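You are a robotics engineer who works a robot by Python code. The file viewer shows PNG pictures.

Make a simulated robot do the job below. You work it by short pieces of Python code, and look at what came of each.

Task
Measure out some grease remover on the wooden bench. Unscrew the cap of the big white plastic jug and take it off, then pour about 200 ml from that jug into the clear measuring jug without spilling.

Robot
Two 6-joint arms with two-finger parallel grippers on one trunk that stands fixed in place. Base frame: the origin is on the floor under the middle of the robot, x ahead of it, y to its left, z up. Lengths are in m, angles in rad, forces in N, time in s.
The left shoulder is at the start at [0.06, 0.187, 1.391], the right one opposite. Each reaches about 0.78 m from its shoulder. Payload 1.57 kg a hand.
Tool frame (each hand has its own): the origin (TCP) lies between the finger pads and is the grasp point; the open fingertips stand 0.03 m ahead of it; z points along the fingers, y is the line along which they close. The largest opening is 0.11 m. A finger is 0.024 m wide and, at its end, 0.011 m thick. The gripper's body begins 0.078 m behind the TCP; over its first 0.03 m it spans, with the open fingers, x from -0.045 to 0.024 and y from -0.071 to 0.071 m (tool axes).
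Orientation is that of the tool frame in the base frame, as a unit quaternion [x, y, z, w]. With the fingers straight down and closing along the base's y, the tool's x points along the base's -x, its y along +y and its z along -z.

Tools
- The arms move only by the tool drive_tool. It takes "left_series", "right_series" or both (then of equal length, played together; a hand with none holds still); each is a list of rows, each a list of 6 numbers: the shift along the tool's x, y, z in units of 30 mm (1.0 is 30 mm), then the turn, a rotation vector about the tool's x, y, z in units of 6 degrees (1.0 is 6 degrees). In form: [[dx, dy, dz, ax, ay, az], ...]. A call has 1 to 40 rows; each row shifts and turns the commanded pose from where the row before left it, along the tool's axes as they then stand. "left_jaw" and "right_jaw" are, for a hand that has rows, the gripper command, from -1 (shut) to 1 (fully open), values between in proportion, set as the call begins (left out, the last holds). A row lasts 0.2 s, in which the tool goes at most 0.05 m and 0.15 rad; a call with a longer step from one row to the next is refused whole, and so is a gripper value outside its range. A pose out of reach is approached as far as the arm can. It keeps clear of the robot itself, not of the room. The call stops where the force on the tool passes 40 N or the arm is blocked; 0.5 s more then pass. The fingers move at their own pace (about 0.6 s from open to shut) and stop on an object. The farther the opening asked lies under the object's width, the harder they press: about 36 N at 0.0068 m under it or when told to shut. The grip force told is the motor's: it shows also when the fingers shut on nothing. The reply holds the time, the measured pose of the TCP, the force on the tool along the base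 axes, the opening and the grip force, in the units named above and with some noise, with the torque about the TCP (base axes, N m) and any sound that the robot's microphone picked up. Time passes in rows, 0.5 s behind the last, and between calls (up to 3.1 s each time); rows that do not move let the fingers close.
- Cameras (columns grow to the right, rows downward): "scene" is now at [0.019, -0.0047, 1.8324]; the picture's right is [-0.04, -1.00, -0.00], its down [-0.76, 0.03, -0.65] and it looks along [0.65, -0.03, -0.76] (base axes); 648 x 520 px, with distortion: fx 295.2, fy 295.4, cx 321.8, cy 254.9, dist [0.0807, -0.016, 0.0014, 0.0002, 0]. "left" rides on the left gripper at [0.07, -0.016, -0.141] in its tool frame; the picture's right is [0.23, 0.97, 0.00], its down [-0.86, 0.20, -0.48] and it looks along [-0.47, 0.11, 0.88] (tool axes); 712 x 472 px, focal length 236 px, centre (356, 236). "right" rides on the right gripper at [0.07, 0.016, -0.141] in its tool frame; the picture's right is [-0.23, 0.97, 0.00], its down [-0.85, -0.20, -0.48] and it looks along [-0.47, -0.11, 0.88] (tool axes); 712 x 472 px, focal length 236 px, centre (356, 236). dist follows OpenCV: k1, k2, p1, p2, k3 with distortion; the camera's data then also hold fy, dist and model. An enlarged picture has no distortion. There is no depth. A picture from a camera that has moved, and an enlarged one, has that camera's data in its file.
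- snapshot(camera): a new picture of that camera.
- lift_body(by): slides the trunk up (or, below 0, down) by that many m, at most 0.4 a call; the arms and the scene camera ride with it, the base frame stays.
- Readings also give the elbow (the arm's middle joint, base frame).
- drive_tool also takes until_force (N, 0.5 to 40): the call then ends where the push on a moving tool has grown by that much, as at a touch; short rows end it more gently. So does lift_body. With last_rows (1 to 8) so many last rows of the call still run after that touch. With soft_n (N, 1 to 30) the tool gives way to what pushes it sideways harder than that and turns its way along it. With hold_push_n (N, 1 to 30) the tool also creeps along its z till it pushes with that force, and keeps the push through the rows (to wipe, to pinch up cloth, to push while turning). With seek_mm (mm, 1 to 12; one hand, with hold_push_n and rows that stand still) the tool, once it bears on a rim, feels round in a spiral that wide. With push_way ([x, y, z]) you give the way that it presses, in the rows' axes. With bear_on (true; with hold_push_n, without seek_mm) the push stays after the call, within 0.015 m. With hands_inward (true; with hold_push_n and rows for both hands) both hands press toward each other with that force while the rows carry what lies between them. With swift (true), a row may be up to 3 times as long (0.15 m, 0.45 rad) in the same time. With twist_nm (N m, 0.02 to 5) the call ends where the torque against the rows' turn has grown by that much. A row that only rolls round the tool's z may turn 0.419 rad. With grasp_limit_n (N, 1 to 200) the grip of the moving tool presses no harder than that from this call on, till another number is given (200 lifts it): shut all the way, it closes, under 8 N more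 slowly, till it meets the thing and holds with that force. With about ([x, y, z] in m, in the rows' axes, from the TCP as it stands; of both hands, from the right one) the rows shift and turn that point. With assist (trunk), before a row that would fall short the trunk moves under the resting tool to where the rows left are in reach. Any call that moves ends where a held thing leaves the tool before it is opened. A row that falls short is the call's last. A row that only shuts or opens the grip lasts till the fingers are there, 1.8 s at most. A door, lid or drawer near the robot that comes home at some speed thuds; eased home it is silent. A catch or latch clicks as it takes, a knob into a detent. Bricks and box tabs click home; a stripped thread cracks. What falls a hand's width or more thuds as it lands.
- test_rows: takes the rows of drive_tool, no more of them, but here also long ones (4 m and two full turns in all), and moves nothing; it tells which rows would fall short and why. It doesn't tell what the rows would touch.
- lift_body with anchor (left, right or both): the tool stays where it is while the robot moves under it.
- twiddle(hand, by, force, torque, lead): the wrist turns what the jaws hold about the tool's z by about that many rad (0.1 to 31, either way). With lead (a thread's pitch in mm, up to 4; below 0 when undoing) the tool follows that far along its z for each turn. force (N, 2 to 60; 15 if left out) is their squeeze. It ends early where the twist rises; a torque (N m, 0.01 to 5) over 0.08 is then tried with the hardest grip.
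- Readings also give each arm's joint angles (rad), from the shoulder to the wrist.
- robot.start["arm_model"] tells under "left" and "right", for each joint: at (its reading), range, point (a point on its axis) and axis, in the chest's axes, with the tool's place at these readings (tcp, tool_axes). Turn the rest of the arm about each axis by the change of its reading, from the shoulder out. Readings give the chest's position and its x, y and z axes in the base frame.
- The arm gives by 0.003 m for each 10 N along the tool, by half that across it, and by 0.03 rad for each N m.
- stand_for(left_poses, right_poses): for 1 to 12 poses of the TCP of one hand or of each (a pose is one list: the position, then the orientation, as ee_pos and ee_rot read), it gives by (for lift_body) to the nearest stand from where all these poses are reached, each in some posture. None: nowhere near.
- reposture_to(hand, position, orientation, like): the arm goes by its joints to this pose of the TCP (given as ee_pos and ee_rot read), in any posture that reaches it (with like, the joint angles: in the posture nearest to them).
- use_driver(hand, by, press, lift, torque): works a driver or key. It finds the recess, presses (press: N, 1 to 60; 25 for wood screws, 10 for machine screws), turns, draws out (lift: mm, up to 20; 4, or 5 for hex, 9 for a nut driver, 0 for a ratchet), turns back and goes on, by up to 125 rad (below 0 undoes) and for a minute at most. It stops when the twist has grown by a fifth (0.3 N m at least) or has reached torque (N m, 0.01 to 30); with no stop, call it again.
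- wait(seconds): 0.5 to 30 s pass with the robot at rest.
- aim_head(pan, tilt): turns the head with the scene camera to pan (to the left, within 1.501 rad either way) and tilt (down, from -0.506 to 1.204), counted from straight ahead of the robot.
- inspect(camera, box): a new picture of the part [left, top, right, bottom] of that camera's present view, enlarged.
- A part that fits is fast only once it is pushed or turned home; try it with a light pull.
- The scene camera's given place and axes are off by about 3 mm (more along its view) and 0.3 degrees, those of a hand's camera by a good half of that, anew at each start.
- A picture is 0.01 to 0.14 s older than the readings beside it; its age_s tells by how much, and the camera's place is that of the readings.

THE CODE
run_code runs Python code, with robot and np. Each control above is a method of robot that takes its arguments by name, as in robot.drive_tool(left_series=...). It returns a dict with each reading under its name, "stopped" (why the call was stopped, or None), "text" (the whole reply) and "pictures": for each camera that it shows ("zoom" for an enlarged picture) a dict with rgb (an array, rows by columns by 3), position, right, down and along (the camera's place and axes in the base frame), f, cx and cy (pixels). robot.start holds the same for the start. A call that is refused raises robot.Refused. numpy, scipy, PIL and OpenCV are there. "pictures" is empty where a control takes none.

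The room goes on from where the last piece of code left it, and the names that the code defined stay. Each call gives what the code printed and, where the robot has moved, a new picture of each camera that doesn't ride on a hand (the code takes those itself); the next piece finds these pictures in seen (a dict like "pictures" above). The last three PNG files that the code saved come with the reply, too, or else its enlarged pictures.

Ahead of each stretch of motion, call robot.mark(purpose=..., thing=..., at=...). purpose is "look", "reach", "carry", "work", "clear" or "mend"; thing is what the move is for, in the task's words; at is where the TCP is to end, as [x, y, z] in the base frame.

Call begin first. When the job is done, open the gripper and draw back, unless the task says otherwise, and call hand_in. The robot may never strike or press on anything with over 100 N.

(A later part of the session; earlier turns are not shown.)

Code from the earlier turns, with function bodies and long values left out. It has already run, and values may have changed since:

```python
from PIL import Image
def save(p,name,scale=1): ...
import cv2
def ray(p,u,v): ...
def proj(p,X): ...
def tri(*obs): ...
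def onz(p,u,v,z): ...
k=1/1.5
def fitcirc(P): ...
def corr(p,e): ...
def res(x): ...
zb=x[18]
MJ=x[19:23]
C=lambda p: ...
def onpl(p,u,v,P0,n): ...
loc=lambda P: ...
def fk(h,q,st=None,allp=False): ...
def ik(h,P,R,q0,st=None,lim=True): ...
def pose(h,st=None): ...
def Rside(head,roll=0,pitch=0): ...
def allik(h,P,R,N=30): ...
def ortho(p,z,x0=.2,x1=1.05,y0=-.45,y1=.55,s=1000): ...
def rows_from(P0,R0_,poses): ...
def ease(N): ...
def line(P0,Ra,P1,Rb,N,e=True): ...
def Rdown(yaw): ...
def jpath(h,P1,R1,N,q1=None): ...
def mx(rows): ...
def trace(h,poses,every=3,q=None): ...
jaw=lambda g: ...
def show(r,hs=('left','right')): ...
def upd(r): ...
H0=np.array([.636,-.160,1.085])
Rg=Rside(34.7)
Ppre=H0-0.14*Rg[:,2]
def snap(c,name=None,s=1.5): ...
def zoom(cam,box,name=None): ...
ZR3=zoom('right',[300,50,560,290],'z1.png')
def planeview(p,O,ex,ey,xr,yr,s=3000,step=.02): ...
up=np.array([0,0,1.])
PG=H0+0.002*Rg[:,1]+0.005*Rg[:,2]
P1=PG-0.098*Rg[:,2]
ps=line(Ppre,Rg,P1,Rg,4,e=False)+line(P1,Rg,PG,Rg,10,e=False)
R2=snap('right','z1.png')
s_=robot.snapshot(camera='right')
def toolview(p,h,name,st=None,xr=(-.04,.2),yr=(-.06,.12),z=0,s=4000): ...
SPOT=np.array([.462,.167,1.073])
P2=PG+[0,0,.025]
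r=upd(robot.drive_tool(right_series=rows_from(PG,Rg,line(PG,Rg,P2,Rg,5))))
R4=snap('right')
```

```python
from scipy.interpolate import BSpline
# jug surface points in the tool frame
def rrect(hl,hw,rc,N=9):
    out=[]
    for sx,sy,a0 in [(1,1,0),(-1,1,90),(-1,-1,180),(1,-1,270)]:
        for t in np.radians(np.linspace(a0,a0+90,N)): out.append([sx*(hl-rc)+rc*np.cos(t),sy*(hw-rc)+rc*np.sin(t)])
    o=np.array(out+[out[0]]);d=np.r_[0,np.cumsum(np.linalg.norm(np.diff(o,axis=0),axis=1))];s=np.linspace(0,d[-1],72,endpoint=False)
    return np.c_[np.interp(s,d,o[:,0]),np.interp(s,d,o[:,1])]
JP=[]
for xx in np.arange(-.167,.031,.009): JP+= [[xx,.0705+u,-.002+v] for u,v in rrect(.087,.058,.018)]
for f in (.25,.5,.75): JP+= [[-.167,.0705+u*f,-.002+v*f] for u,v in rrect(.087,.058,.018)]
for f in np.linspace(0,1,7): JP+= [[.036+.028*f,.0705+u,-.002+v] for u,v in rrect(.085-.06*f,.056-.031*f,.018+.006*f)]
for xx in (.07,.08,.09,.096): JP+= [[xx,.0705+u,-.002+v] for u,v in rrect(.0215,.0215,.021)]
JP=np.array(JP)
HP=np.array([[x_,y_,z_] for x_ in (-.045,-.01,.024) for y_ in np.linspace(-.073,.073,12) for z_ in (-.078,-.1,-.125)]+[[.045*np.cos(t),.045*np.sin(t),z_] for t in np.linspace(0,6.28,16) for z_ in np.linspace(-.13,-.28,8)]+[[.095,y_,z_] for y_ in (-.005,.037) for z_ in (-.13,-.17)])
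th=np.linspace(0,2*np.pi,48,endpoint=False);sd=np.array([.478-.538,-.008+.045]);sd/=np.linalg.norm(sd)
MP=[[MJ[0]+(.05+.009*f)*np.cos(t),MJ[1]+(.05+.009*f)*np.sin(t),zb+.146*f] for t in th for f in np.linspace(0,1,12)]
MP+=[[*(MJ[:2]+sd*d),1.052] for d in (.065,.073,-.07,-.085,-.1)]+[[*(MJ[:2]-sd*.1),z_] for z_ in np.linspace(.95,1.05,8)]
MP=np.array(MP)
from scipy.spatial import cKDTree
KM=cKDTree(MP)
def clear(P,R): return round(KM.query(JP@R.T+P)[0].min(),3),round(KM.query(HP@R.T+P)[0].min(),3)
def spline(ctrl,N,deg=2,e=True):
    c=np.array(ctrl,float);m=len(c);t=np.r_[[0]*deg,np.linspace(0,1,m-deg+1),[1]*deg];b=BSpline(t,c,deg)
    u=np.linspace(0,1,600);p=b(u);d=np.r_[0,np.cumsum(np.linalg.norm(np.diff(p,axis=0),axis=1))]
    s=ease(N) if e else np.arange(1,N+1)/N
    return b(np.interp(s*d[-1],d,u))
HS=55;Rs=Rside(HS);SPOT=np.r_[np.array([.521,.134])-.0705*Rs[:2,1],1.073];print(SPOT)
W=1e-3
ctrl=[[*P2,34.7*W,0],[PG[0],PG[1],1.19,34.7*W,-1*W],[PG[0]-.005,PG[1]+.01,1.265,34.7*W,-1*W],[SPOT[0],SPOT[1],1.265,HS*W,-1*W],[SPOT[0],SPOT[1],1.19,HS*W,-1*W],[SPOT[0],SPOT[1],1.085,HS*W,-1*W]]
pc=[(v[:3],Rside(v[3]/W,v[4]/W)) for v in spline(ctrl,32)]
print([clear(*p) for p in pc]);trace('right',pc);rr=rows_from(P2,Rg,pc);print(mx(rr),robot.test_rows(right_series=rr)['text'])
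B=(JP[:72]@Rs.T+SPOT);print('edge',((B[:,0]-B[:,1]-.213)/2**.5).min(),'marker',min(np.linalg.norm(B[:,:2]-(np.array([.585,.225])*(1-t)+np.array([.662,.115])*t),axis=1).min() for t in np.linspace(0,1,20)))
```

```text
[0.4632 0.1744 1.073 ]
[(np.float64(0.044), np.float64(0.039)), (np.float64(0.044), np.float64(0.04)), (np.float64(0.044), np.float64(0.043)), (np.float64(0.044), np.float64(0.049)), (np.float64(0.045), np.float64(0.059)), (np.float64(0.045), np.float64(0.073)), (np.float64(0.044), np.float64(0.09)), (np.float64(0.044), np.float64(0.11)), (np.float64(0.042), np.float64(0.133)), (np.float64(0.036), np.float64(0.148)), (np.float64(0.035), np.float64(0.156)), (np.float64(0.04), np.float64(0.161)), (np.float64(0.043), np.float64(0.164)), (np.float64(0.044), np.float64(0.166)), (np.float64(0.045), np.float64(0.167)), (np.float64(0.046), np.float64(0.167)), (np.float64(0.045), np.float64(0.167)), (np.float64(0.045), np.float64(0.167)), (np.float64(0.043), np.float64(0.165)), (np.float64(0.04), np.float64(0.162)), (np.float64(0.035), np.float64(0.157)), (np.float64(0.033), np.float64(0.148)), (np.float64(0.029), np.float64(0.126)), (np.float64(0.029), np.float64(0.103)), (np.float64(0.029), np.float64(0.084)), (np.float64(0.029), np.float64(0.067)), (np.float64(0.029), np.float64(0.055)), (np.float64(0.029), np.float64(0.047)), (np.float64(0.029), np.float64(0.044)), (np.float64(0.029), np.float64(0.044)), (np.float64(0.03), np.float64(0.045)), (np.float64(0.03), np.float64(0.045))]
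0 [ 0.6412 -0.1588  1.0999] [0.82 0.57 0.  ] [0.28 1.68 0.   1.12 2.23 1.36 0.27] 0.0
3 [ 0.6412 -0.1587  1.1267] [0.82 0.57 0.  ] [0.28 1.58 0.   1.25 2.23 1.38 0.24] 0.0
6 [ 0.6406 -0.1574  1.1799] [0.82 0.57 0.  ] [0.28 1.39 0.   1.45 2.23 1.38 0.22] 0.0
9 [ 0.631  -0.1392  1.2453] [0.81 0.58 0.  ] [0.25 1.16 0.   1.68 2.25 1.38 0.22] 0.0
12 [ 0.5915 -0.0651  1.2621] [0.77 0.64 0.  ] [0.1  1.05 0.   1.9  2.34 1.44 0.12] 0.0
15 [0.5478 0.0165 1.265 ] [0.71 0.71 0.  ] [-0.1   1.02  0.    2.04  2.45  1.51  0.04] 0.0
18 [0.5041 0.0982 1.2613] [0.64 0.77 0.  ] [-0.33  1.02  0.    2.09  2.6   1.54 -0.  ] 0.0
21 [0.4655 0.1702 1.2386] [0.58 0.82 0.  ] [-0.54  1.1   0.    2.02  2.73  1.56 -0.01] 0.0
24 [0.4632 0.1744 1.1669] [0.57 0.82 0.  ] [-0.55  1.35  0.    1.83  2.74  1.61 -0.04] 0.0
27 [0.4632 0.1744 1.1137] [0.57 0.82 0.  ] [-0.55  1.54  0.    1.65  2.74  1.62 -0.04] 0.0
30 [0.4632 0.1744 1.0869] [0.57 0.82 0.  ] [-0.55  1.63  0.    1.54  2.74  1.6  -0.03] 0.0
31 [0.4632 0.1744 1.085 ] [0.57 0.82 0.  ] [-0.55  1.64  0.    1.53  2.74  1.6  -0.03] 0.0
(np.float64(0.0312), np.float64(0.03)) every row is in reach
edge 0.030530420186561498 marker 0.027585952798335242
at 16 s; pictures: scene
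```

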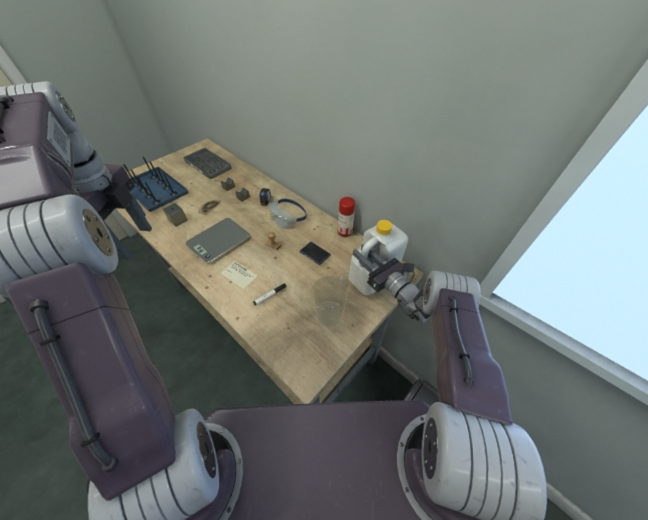

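```python
SPOT=np.r_[np.array([.518,.138])-.0705*Rs[:2,1],1.073]
ctrl=[[*P2,34.7*W,0],[PG[0],PG[1],1.19,34.7*W,-1*W],[PG[0]-.003,PG[1]+.006,1.268,34.7*W,-1*W],[SPOT[0],SPOT[1],1.268,HS*W,-1*W],[SPOT[0],SPOT[1],1.19,HS*W,-1*W],[SPOT[0],SPOT[1],1.083,HS*W,-.7*W]]
pc=[(v[:3],Rside(v[3]/W,v[4]/W)) for v in spline(ctrl,32)]
robot.mark(purpose='carry',thing='big white plastic jug',at=SPOT.tolist())
r=upd(robot.drive_tool(right_series=rows_from(P2,Rg,pc)));show(r,['right'])
if r['stopped'] is None:
    pd=line(*pc[-1],np.r_[SPOT[:2],1.072],Rside(HS,-.3),6)
    r=upd(robot.drive_tool(right_series=rows_from(*pc[-1],pd),until_force=8));show(r,['right']);print(pd[-1][0],r['right_joint angles'])
R5=snap('right');toolview(R5,'right','z1.png',z=-.002);Z8=zoom('scene',[200,220,380,380],'z2.png');L2=snap('left','z3.png')
```

```text
t 23.9 stopped None
right [0.4595, 0.1794, 1.086] [0.626, 0.33, 0.628, -0.323] F [-0.8, 0.3, -8.6] T [0.37, 0.53, -0.01] gap 0.0242 35.9
["right joints allow a turn about the tool's z of: [2.967, -2.967]"]
t 25.4 stopped None
right [0.4604, 0.18, 1.0757] [0.627, 0.33, 0.627, -0.324] F [-0.2, -0.4, -8.2] T [0.36, 0.34, 0.03] gap 0.0242 35.6
["right joints allow a turn about the tool's z of: [2.967, -2.967]"]
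[0.4602 0.1784 1.072 ] [-0.574, 1.67, 0.0, 1.504, 2.754, 1.6, -0.021]
at 25 s; pictures: scene, z1.png, z2.png, z3.png
```

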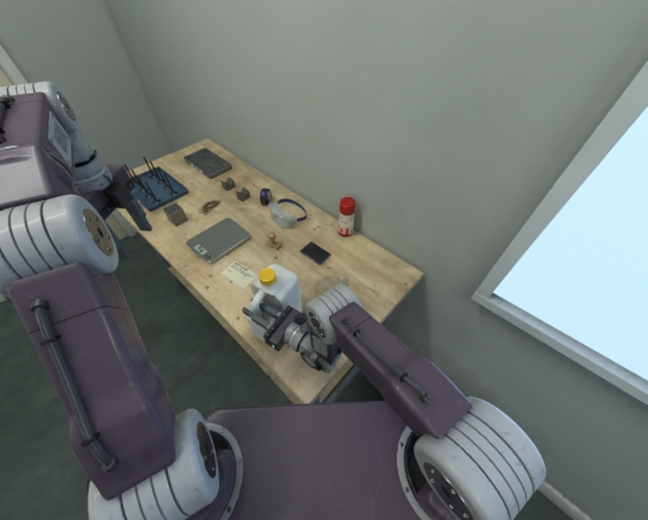

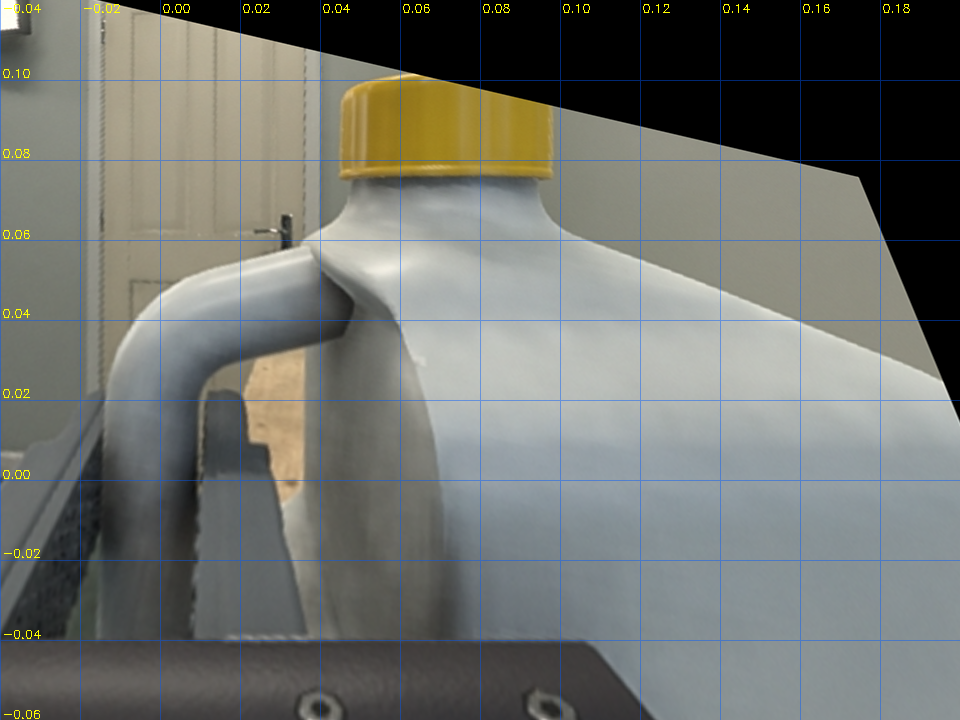

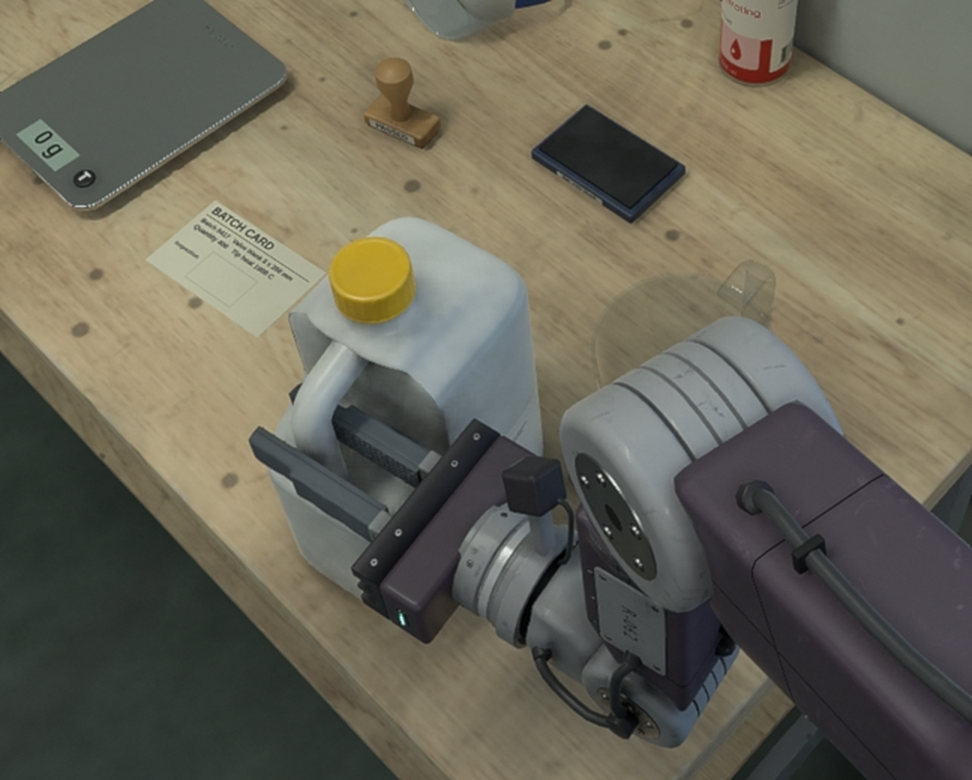

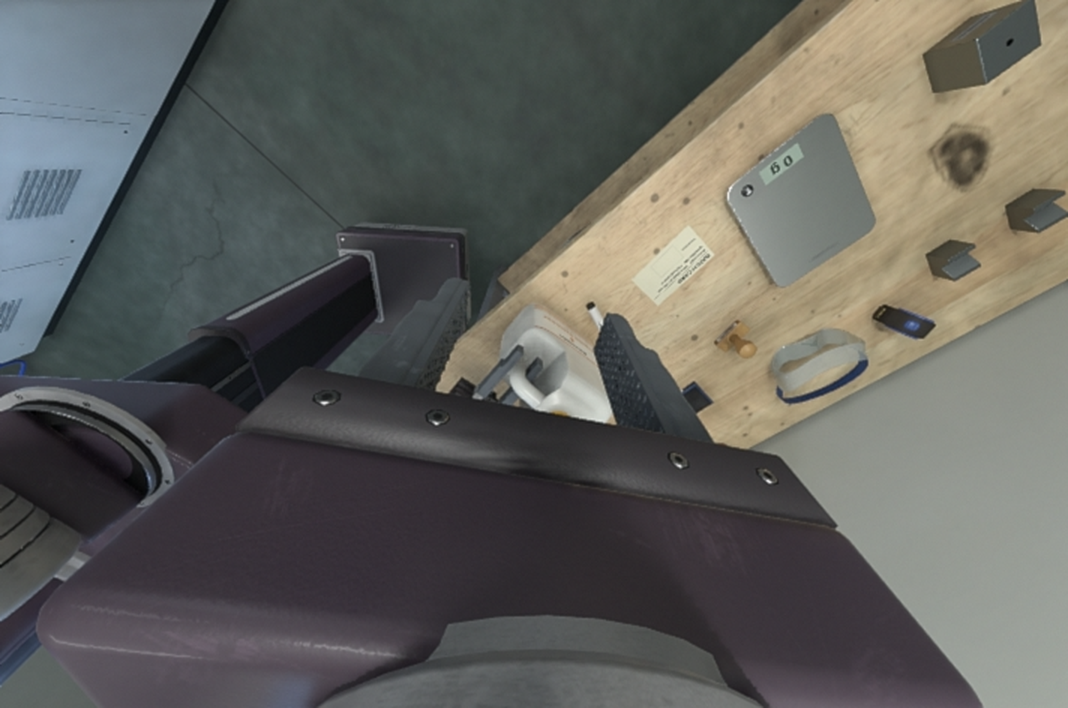

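```python
P,R=pose('right')
r=upd(robot.drive_tool(right_series=rows_from(P,R,line(P,R,P+[0,0,-.003],R,4,e=False)),until_force=7));show(r,['right'])
P,R=pose('right');CAP=P+R@[.098,.0705,-.002];print(CAP)
print(fitcirc([onz(C(Z8),u*k,v*k,CAP[2]) for u,v in [(330,268),(342,246),(372,237),(402,245),(413,266),(400,286),(372,293),(343,287)]]))
PA=np.r_[CAP[:2],1.24];RA=Rdown(-160)
P0,Ra=pose('left')
pl=[(v[:3],Rdown(v[3]/1e-4)) for v in spline([[*P0,-100e-4],[PA[0],PA[1],1.36,-150e-4],[*PA,-160e-4]],16)]
rl=rows_from(P0,Ra,pl);print(mx(rl),robot.test_rows(left_series=rl)['text'])
robot.mark(purpose='reach',thing='cap of the big white plastic jug',at=[CAP[0],CAP[1],1.18])
r=upd(robot.drive_tool(left_series=rl));show(r);print(r['left_joint angles'],r['chest position'])
L3=snap('left','z1.png');R6=snap('right');toolview(R6,'right','z2.png',z=-.002);Z9=zoom('scene',[200,200,340,350],'z3.png')
```

```text
t 26.7 stopped stopped in row 4 (right hand): the force on the tool changed by as much as was asked; the commanded pose now lies on the row's line, as far along as the tool got
right [0.4582, 0.1798, 1.0749] [0.624, 0.33, 0.63, -0.322] F [0.5, 0.8, -4.6] T [0.29, 0.27, -0.01] gap 0.0242 36.2
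["right joints allow a turn about the tool's z of: [2.967, -2.967]", "stopped in row 4 (right hand): the force on the tool changed by as much as was asked; the commanded pose now lies on the row's line, as far along as the tool got"]
[0.5135 0.1383 1.1739]
(array([0.5171, 0.1346]), np.float64(0.0217), np.float64(0.0014))
(np.float64(0.0295), np.float64(0.107)) every row is in reach
t 31.2 stopped None
left [0.5134, 0.1385, 1.2412] [0.984, 0.177, -0.002, -0.001] F [0.4, -0.2, 0.1] T [-0.02, 0.02, -0.02] gap 0.0698 0.1
right [0.4591, 0.1783, 1.0741] [0.625, 0.33, 0.629, -0.324] F [0.1, -0.5, -6.1] T [0.33, 0.24, 0.0] gap 0.0242 35.7
["left joints allow a turn about the tool's z of: [0.349, -5.585]"]
[-0.113, 0.742, 0.0, 1.337, -0.003, 1.063, -2.672] [0.0033, 0.0016, 1.391]
at 31 s; pictures: scene, z1.png, z2.png, z3.png
```

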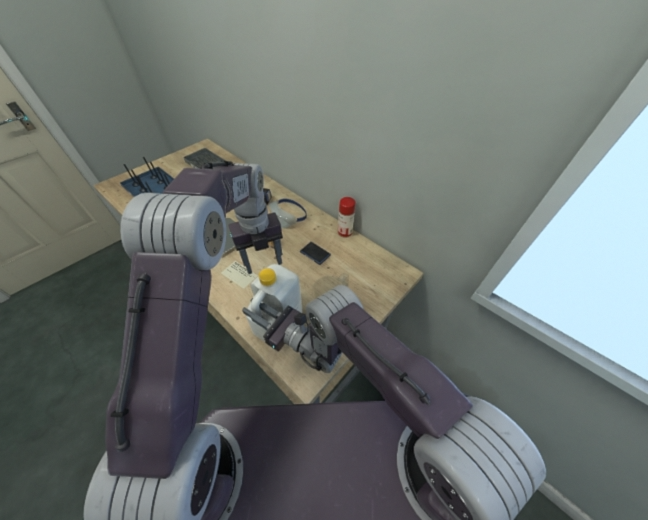

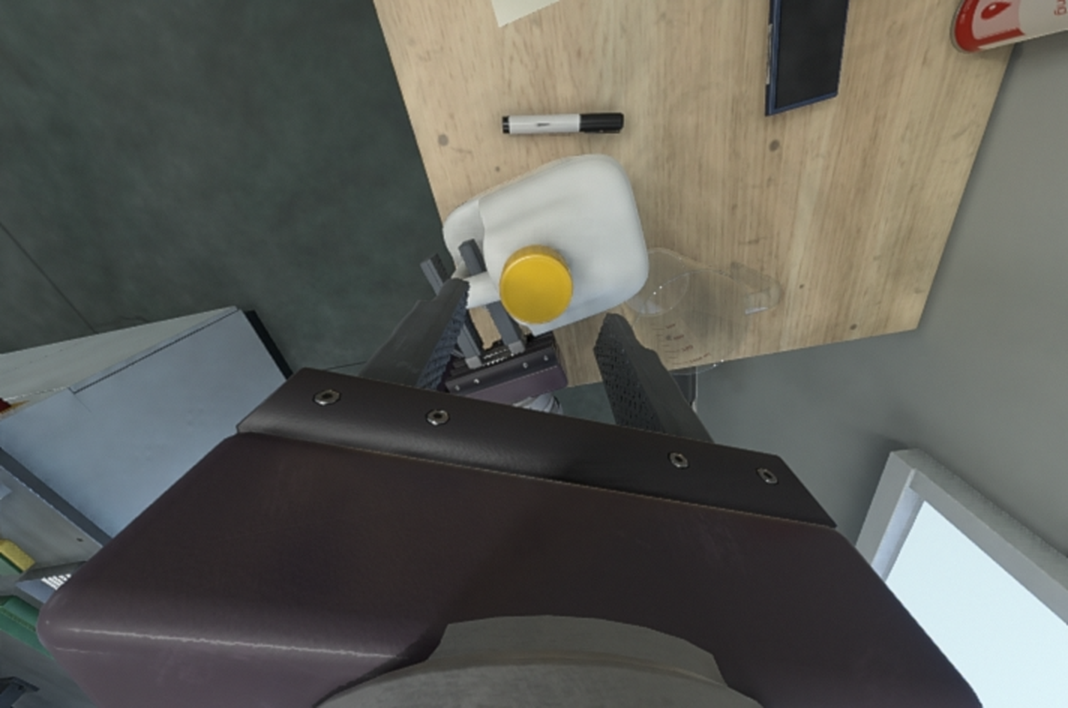

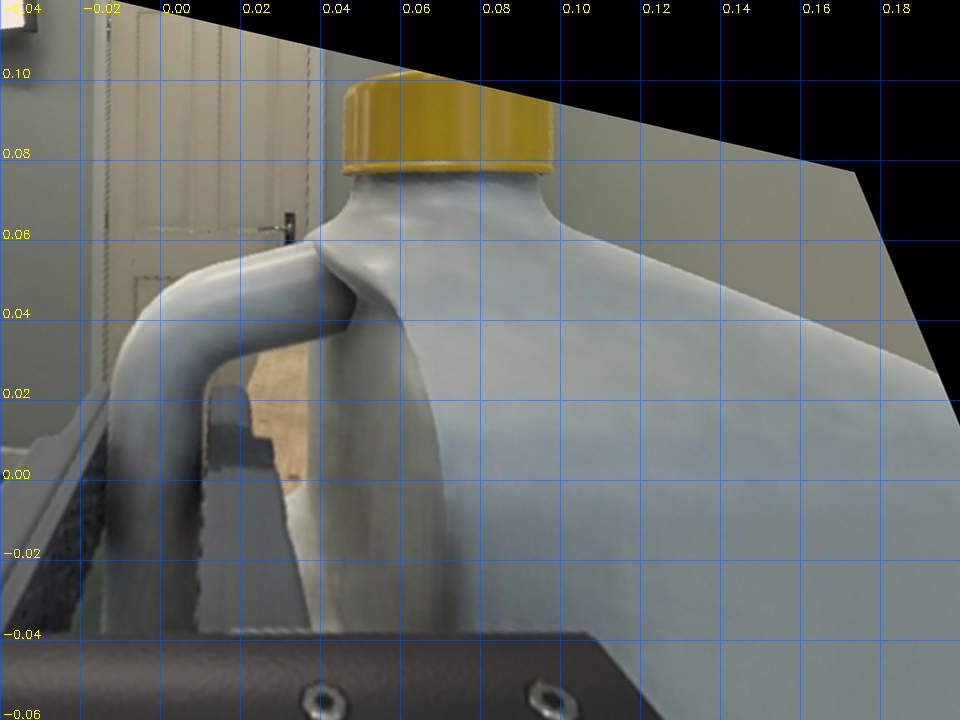

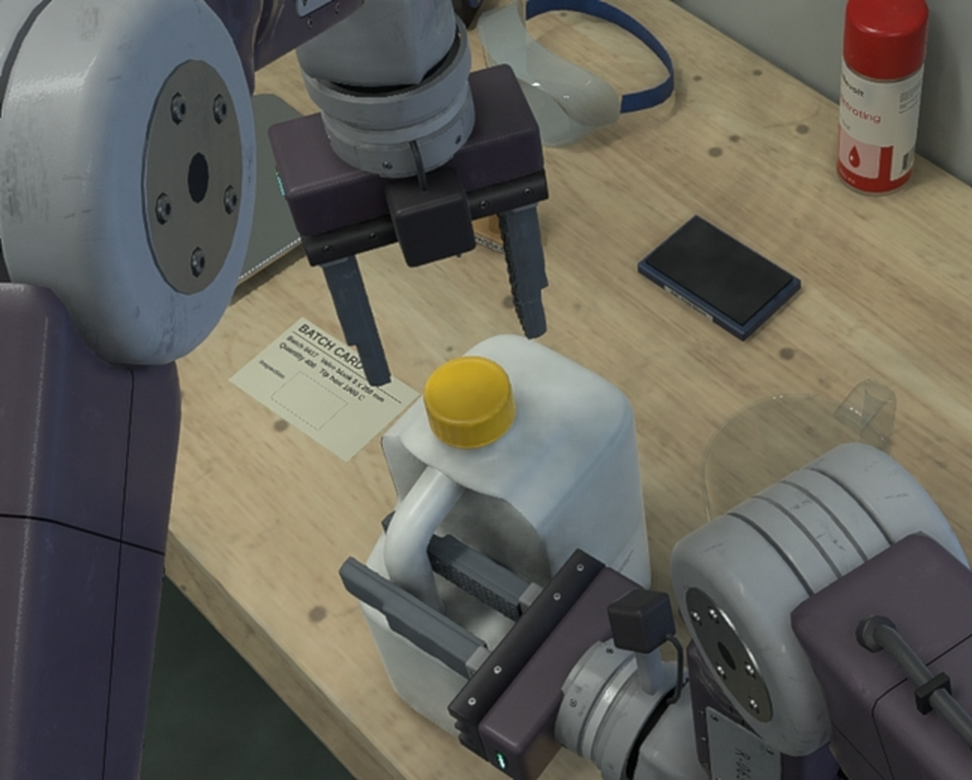

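```python
ZL1=zoom('left',[297,150,417,230],'z1.png')
Image.fromarray(planeview(C(ZL1),np.r_[0,0,1.172],np.array([1.,0,0]),np.array([0,1.,0]),(.47,.56),(.095,.185),9000,.01)).save('z2.png')
print(ZL1['position'],L3['position'],pose('left')[0]+pose('left')[1]@[.07,-.016,-.141])
ZL2=zoom('left',[400,150,540,270],'z3.png')
```

```text
[0.5721 0.1761 1.3842] [0.5721 0.1761 1.3842] [0.574  0.1777 1.382 ]
at 31 s; pictures: z1.png, z2.png, z3.png
```

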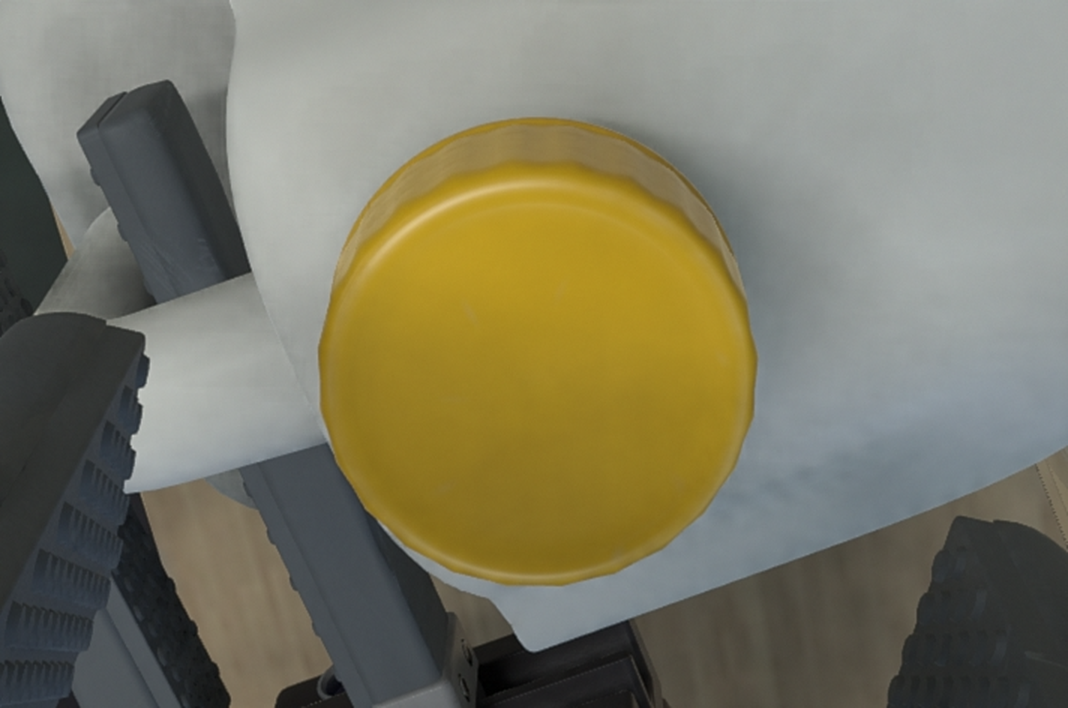

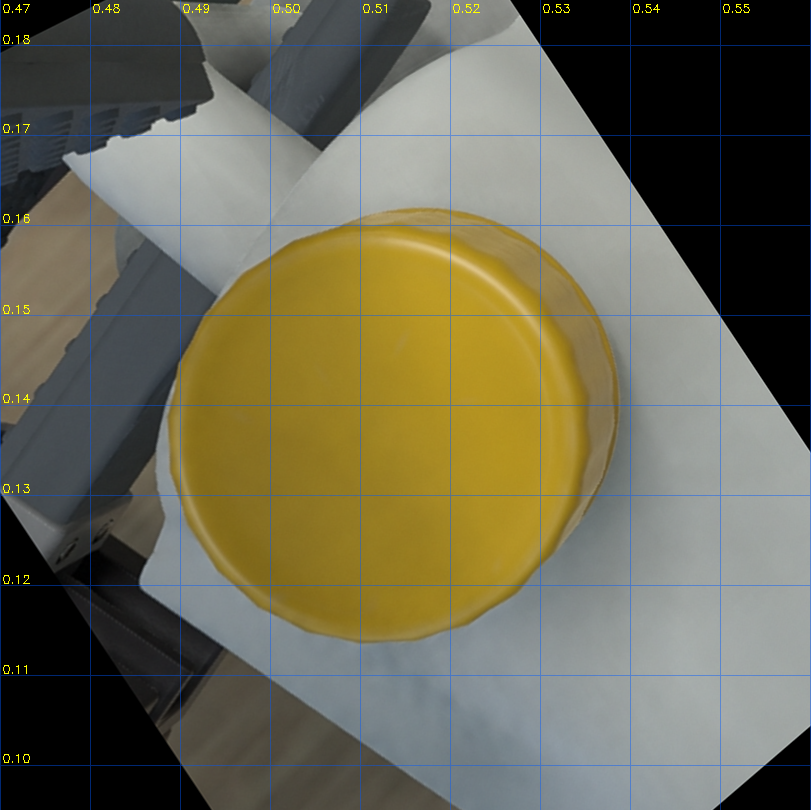

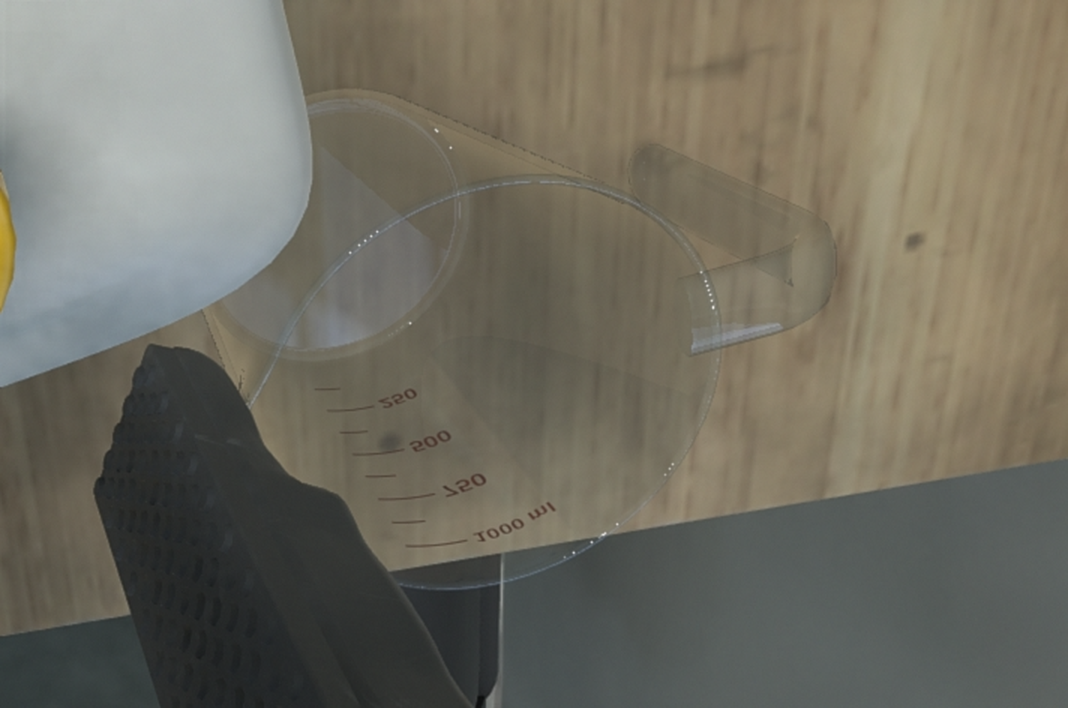

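```python
P0,Ra=pose('left');PC=np.array([.5135,.1370,1.1838])
robot.mark(purpose='reach',thing='cap of the big white plastic jug',at=PC.tolist())
r=upd(robot.drive_tool(left_series=rows_from(P0,RA,line(P0,RA,PC,RA,7))));show(r)
R7=snap('right');toolview(R7,'right','z1.png',z=-.002);L4=zoom('left',[270,150,450,270],'z2.png')
if r['stopped'] is None and np.linalg.norm(r['left_force'])<3:
    r=upd(robot.drive_tool(left_series=[[0]*6],left_jaw=-1));show(r)
    L5=zoom('left',[270,150,450,270],'z3.png')
```

```text
t 33.0 stopped None
left [0.5121, 0.136, 1.1831] [0.984, 0.177, -0.002, -0.001] F [0.6, 0.0, 1.0] T [0.0, 0.02, -0.01] gap 0.0698 0.1
right [0.4591, 0.1783, 1.0741] [0.625, 0.33, 0.629, -0.324] F [-0.8, -0.3, -7.0] T [0.34, 0.29, 0.0] gap 0.0242 36.3
["left joints allow a turn about the tool's z of: [0.349, -5.585]"]
t 34.0 stopped None
left [0.5125, 0.1365, 1.1832] [0.985, 0.173, -0.002, -0.002] F [-2.5, 2.5, 1.2] T [0.06, 0.02, -0.05] gap 0.0463 36.1
right [0.4591, 0.1777, 1.0755] [0.626, 0.328, 0.629, -0.323] F [2.3, -2.5, -5.3] T [0.31, 0.25, 0.02] gap 0.0242 35.5
["left joints allow a turn about the tool's z of: [0.349, -5.585]"]
at 34 s; pictures: scene, z1.png, z2.png, z3.png
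```

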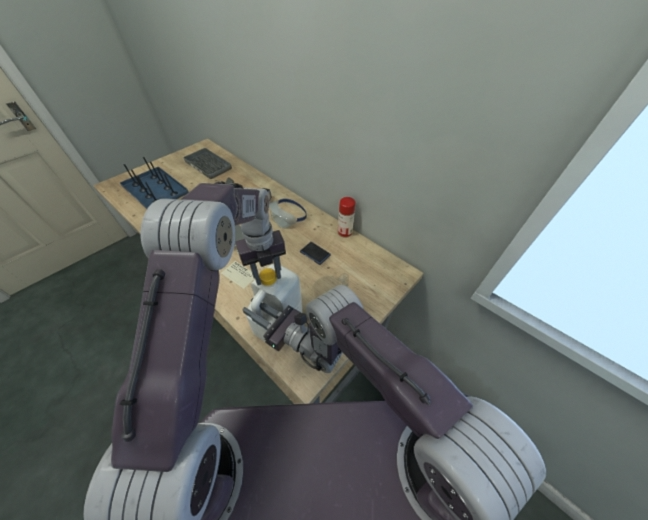

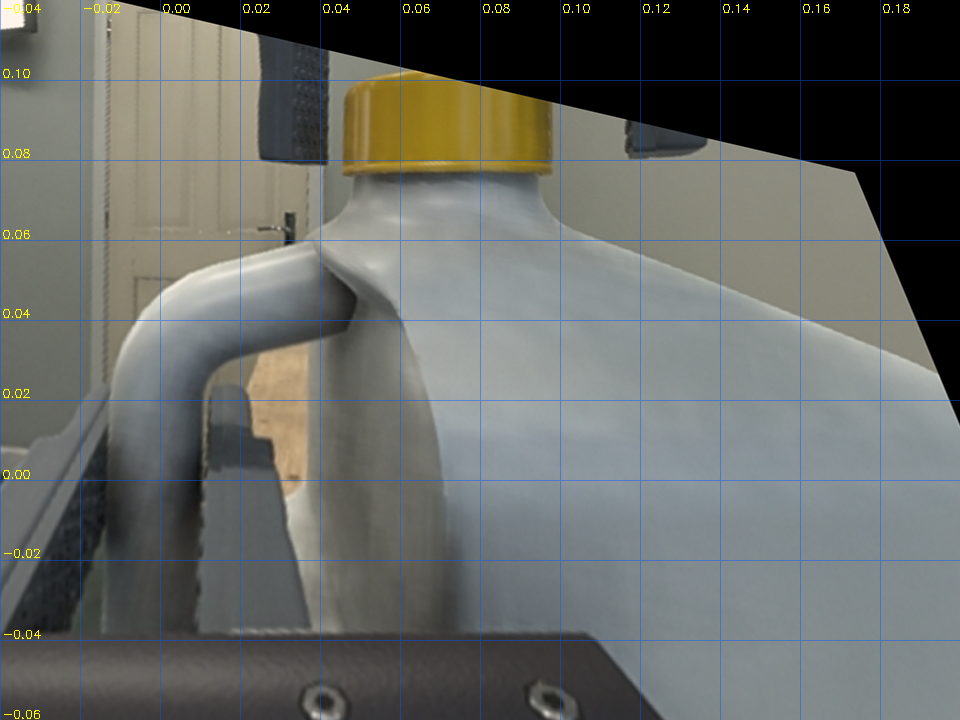

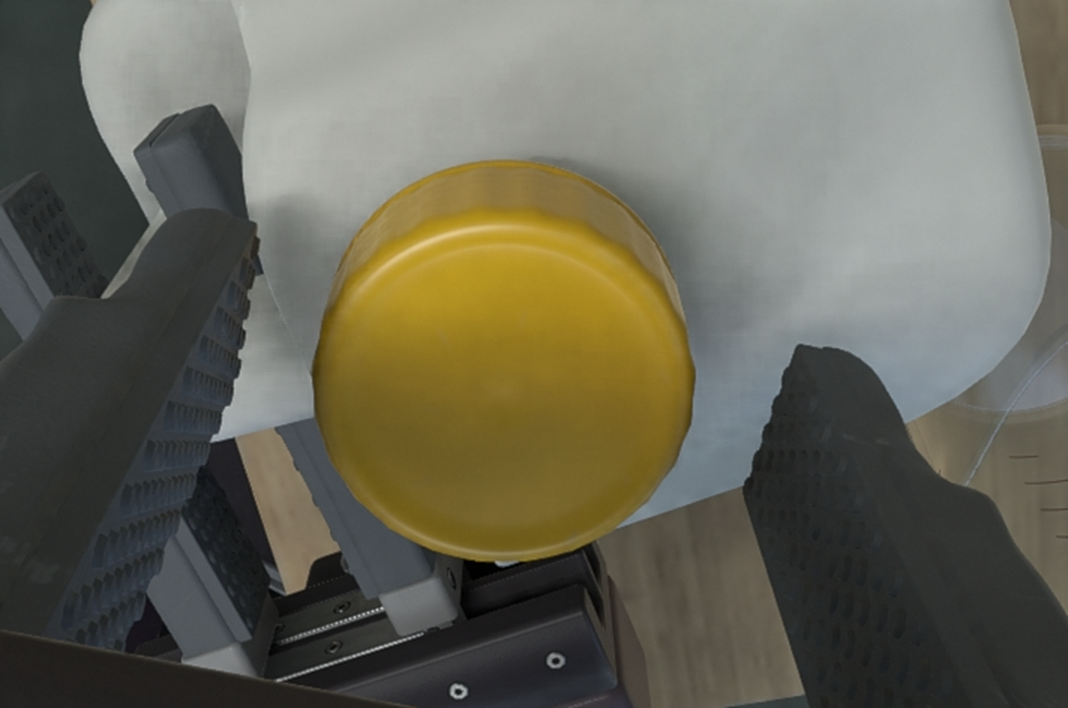

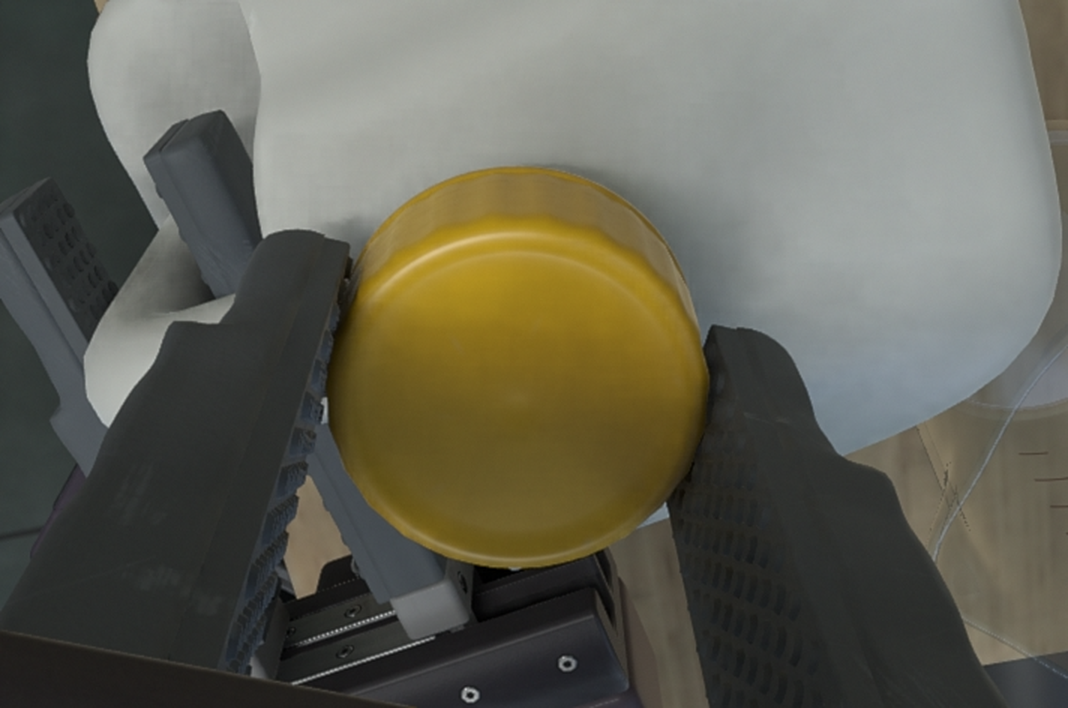

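```python
P,R=pose('left');c,rad,_=fitcirc([onz(L5,u*k,v*k,1.170) for u,v in [(328,385),(375,265),(510,214),(650,260),(709,380),(665,510),(525,567),(385,520)]])
print(R.T@(np.r_[c,1.17]-P),rad)
robot.mark(purpose='work',thing='cap of the big white plastic jug',at=[PC[0],PC[1],1.187])
def turn(steps,lead=.0035): return [[0,0,-lead*s/(2*np.pi)/.03,0,0,-np.degrees(s)/6] for s in steps]
r=upd(robot.drive_tool(left_series=turn([.03,.05,.06,.08,.1,.14,.14]),twist_nm=2.0));show(r)
R8=snap('right');toolview(R8,'right','z1.png',z=-.002);L6=zoom('left',[240,130,480,290],'z2.png');Z10=zoom('scene',[200,200,340,350],'z3.png')
```

```text
[0.0013 0.0019 0.0132] 0.0236
t 35.8 stopped None
left [0.5142, 0.1356, 1.1836] [0.89, 0.457, 0.003, -0.003] F [0.6, 1.7, 0.4] T [0.1, -0.02, -0.05] gap 0.0463 36.0
right [0.4587, 0.1782, 1.0755] [0.627, 0.33, 0.629, -0.322] F [-0.8, -1.9, -4.6] T [0.17, 0.25, -0.05] gap 0.0242 36.3
["left joints allow a turn about the tool's z of: [0.873, -5.061]"]
at 36 s; pictures: scene, z1.png, z2.png, z3.png
```

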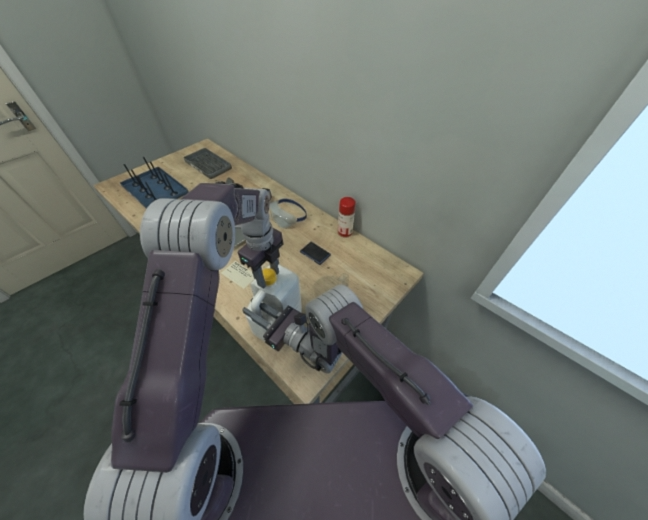

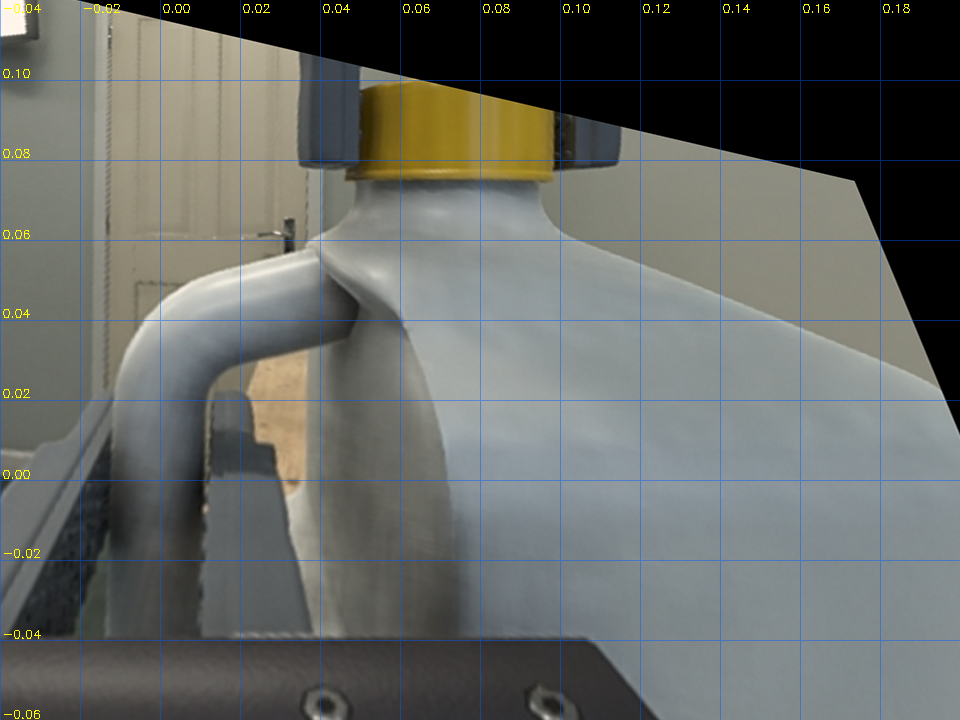

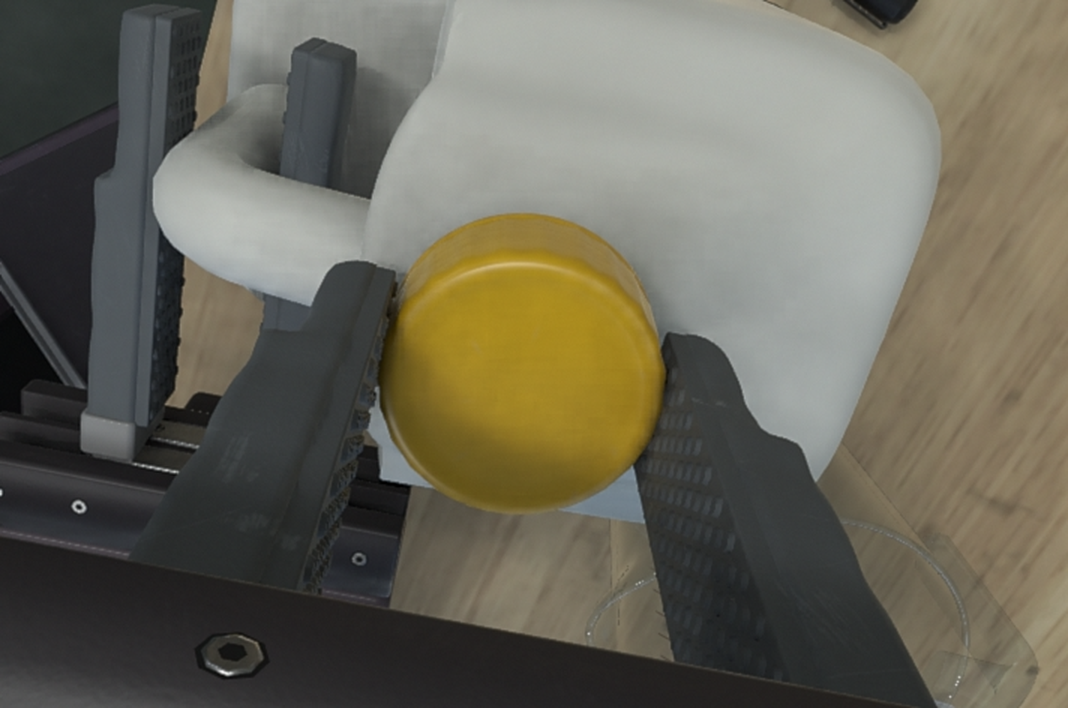

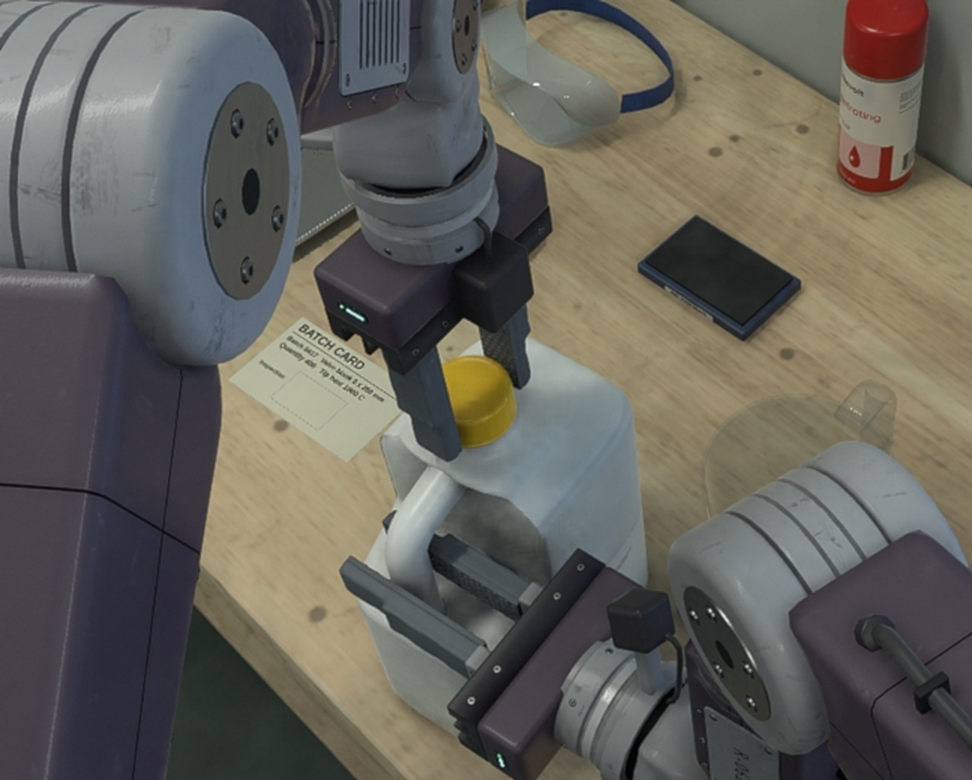

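```python
st=[.12,.22]+[.305]*14+[.22,.12]
try:
    r=upd(robot.drive_tool(left_series=turn(st),twist_nm=1.0))
except robot.Refused as e:
    print(e);r=upd(robot.drive_tool(left_series=turn([.1455]*34),twist_nm=1.0))
show(r);print(r['left_joint angles'])
R9=snap('right');toolview(R9,'right','z1.png',z=-.002);L7=snap('left','z2.png')
```

```text
t 39.7 stopped None
left [0.5138, 0.1354, 1.1873] [0.982, -0.187, -0.003, -0.004] F [-0.6, 3.5, 0.5] T [0.15, -0.03, 0.02] gap 0.0463 36.5
right [0.459, 0.1773, 1.076] [0.628, 0.326, 0.63, -0.321] F [0.6, -2.8, -3.6] T [0.29, 0.35, -0.21] gap 0.0242 35.9
["left joints allow a turn about the tool's z of: [5.76, 0.0]"]
[-0.12, 0.838, 0.0, 1.384, -0.012, 0.925, 2.894]
at 40 s; pictures: scene, z1.png, z2.png
```

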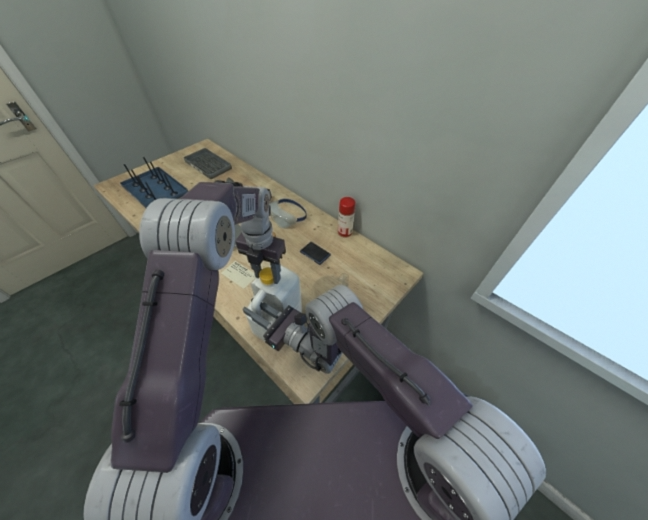

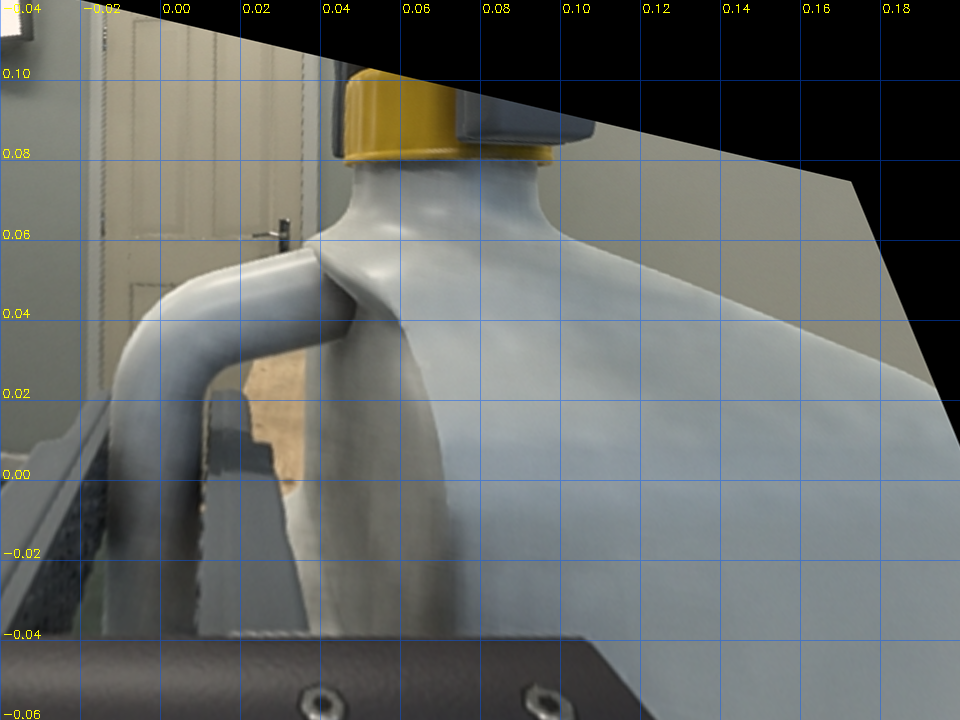

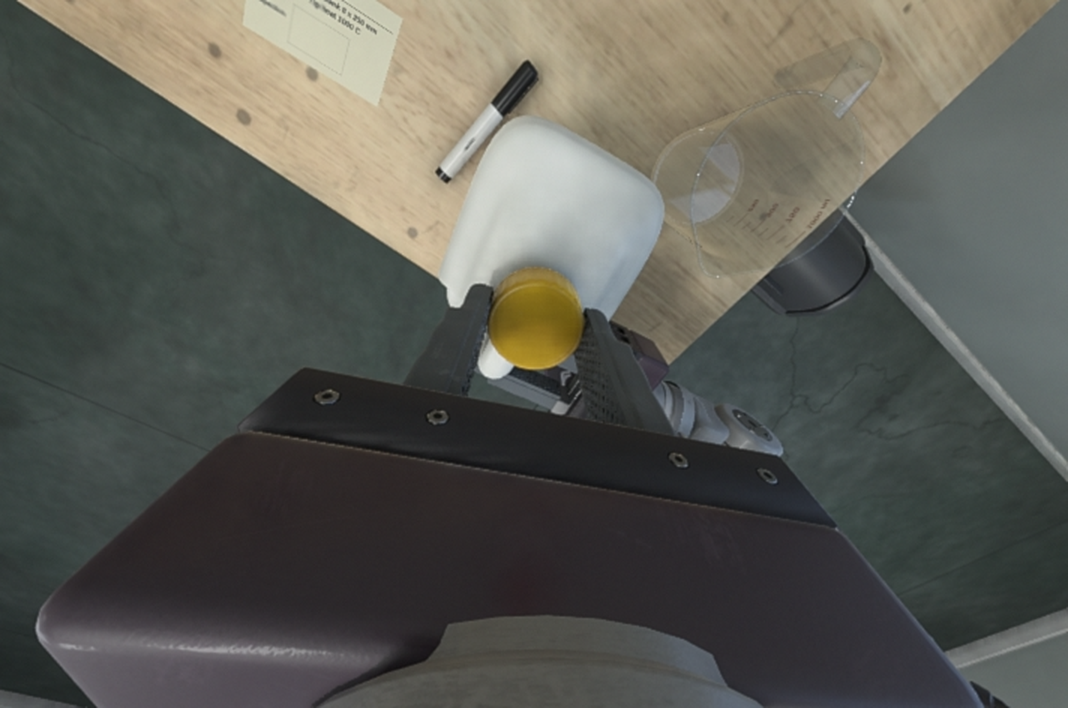

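```python
robot.mark(purpose='work',thing='cap of the big white plastic jug',at=[PC[0],PC[1],1.217])
rows=[[0,0,-d/.03,0,0,0] for d in [.001]*4+[.002]*2+[.0044]*5]
r=upd(robot.drive_tool(left_series=rows,until_force=4));show(r)
R10=snap('right');toolview(R10,'right','z1.png',z=-.002)
```

```text
t 42.3 stopped None
left [0.5144, 0.1356, 1.2173] [0.982, -0.19, -0.002, -0.002] F [0.7, 0.0, 0.2] T [0.02, 0.03, 0.01] gap 0.0463 35.8
right [0.4594, 0.1782, 1.0746] [0.627, 0.331, 0.627, -0.322] F [0.0, -0.1, -5.6] T [0.09, 0.34, -0.03] gap 0.0242 36.4
["left joints allow a turn about the tool's z of: [5.76, 0.0]"]
at 42 s; pictures: scene, z1.png
```

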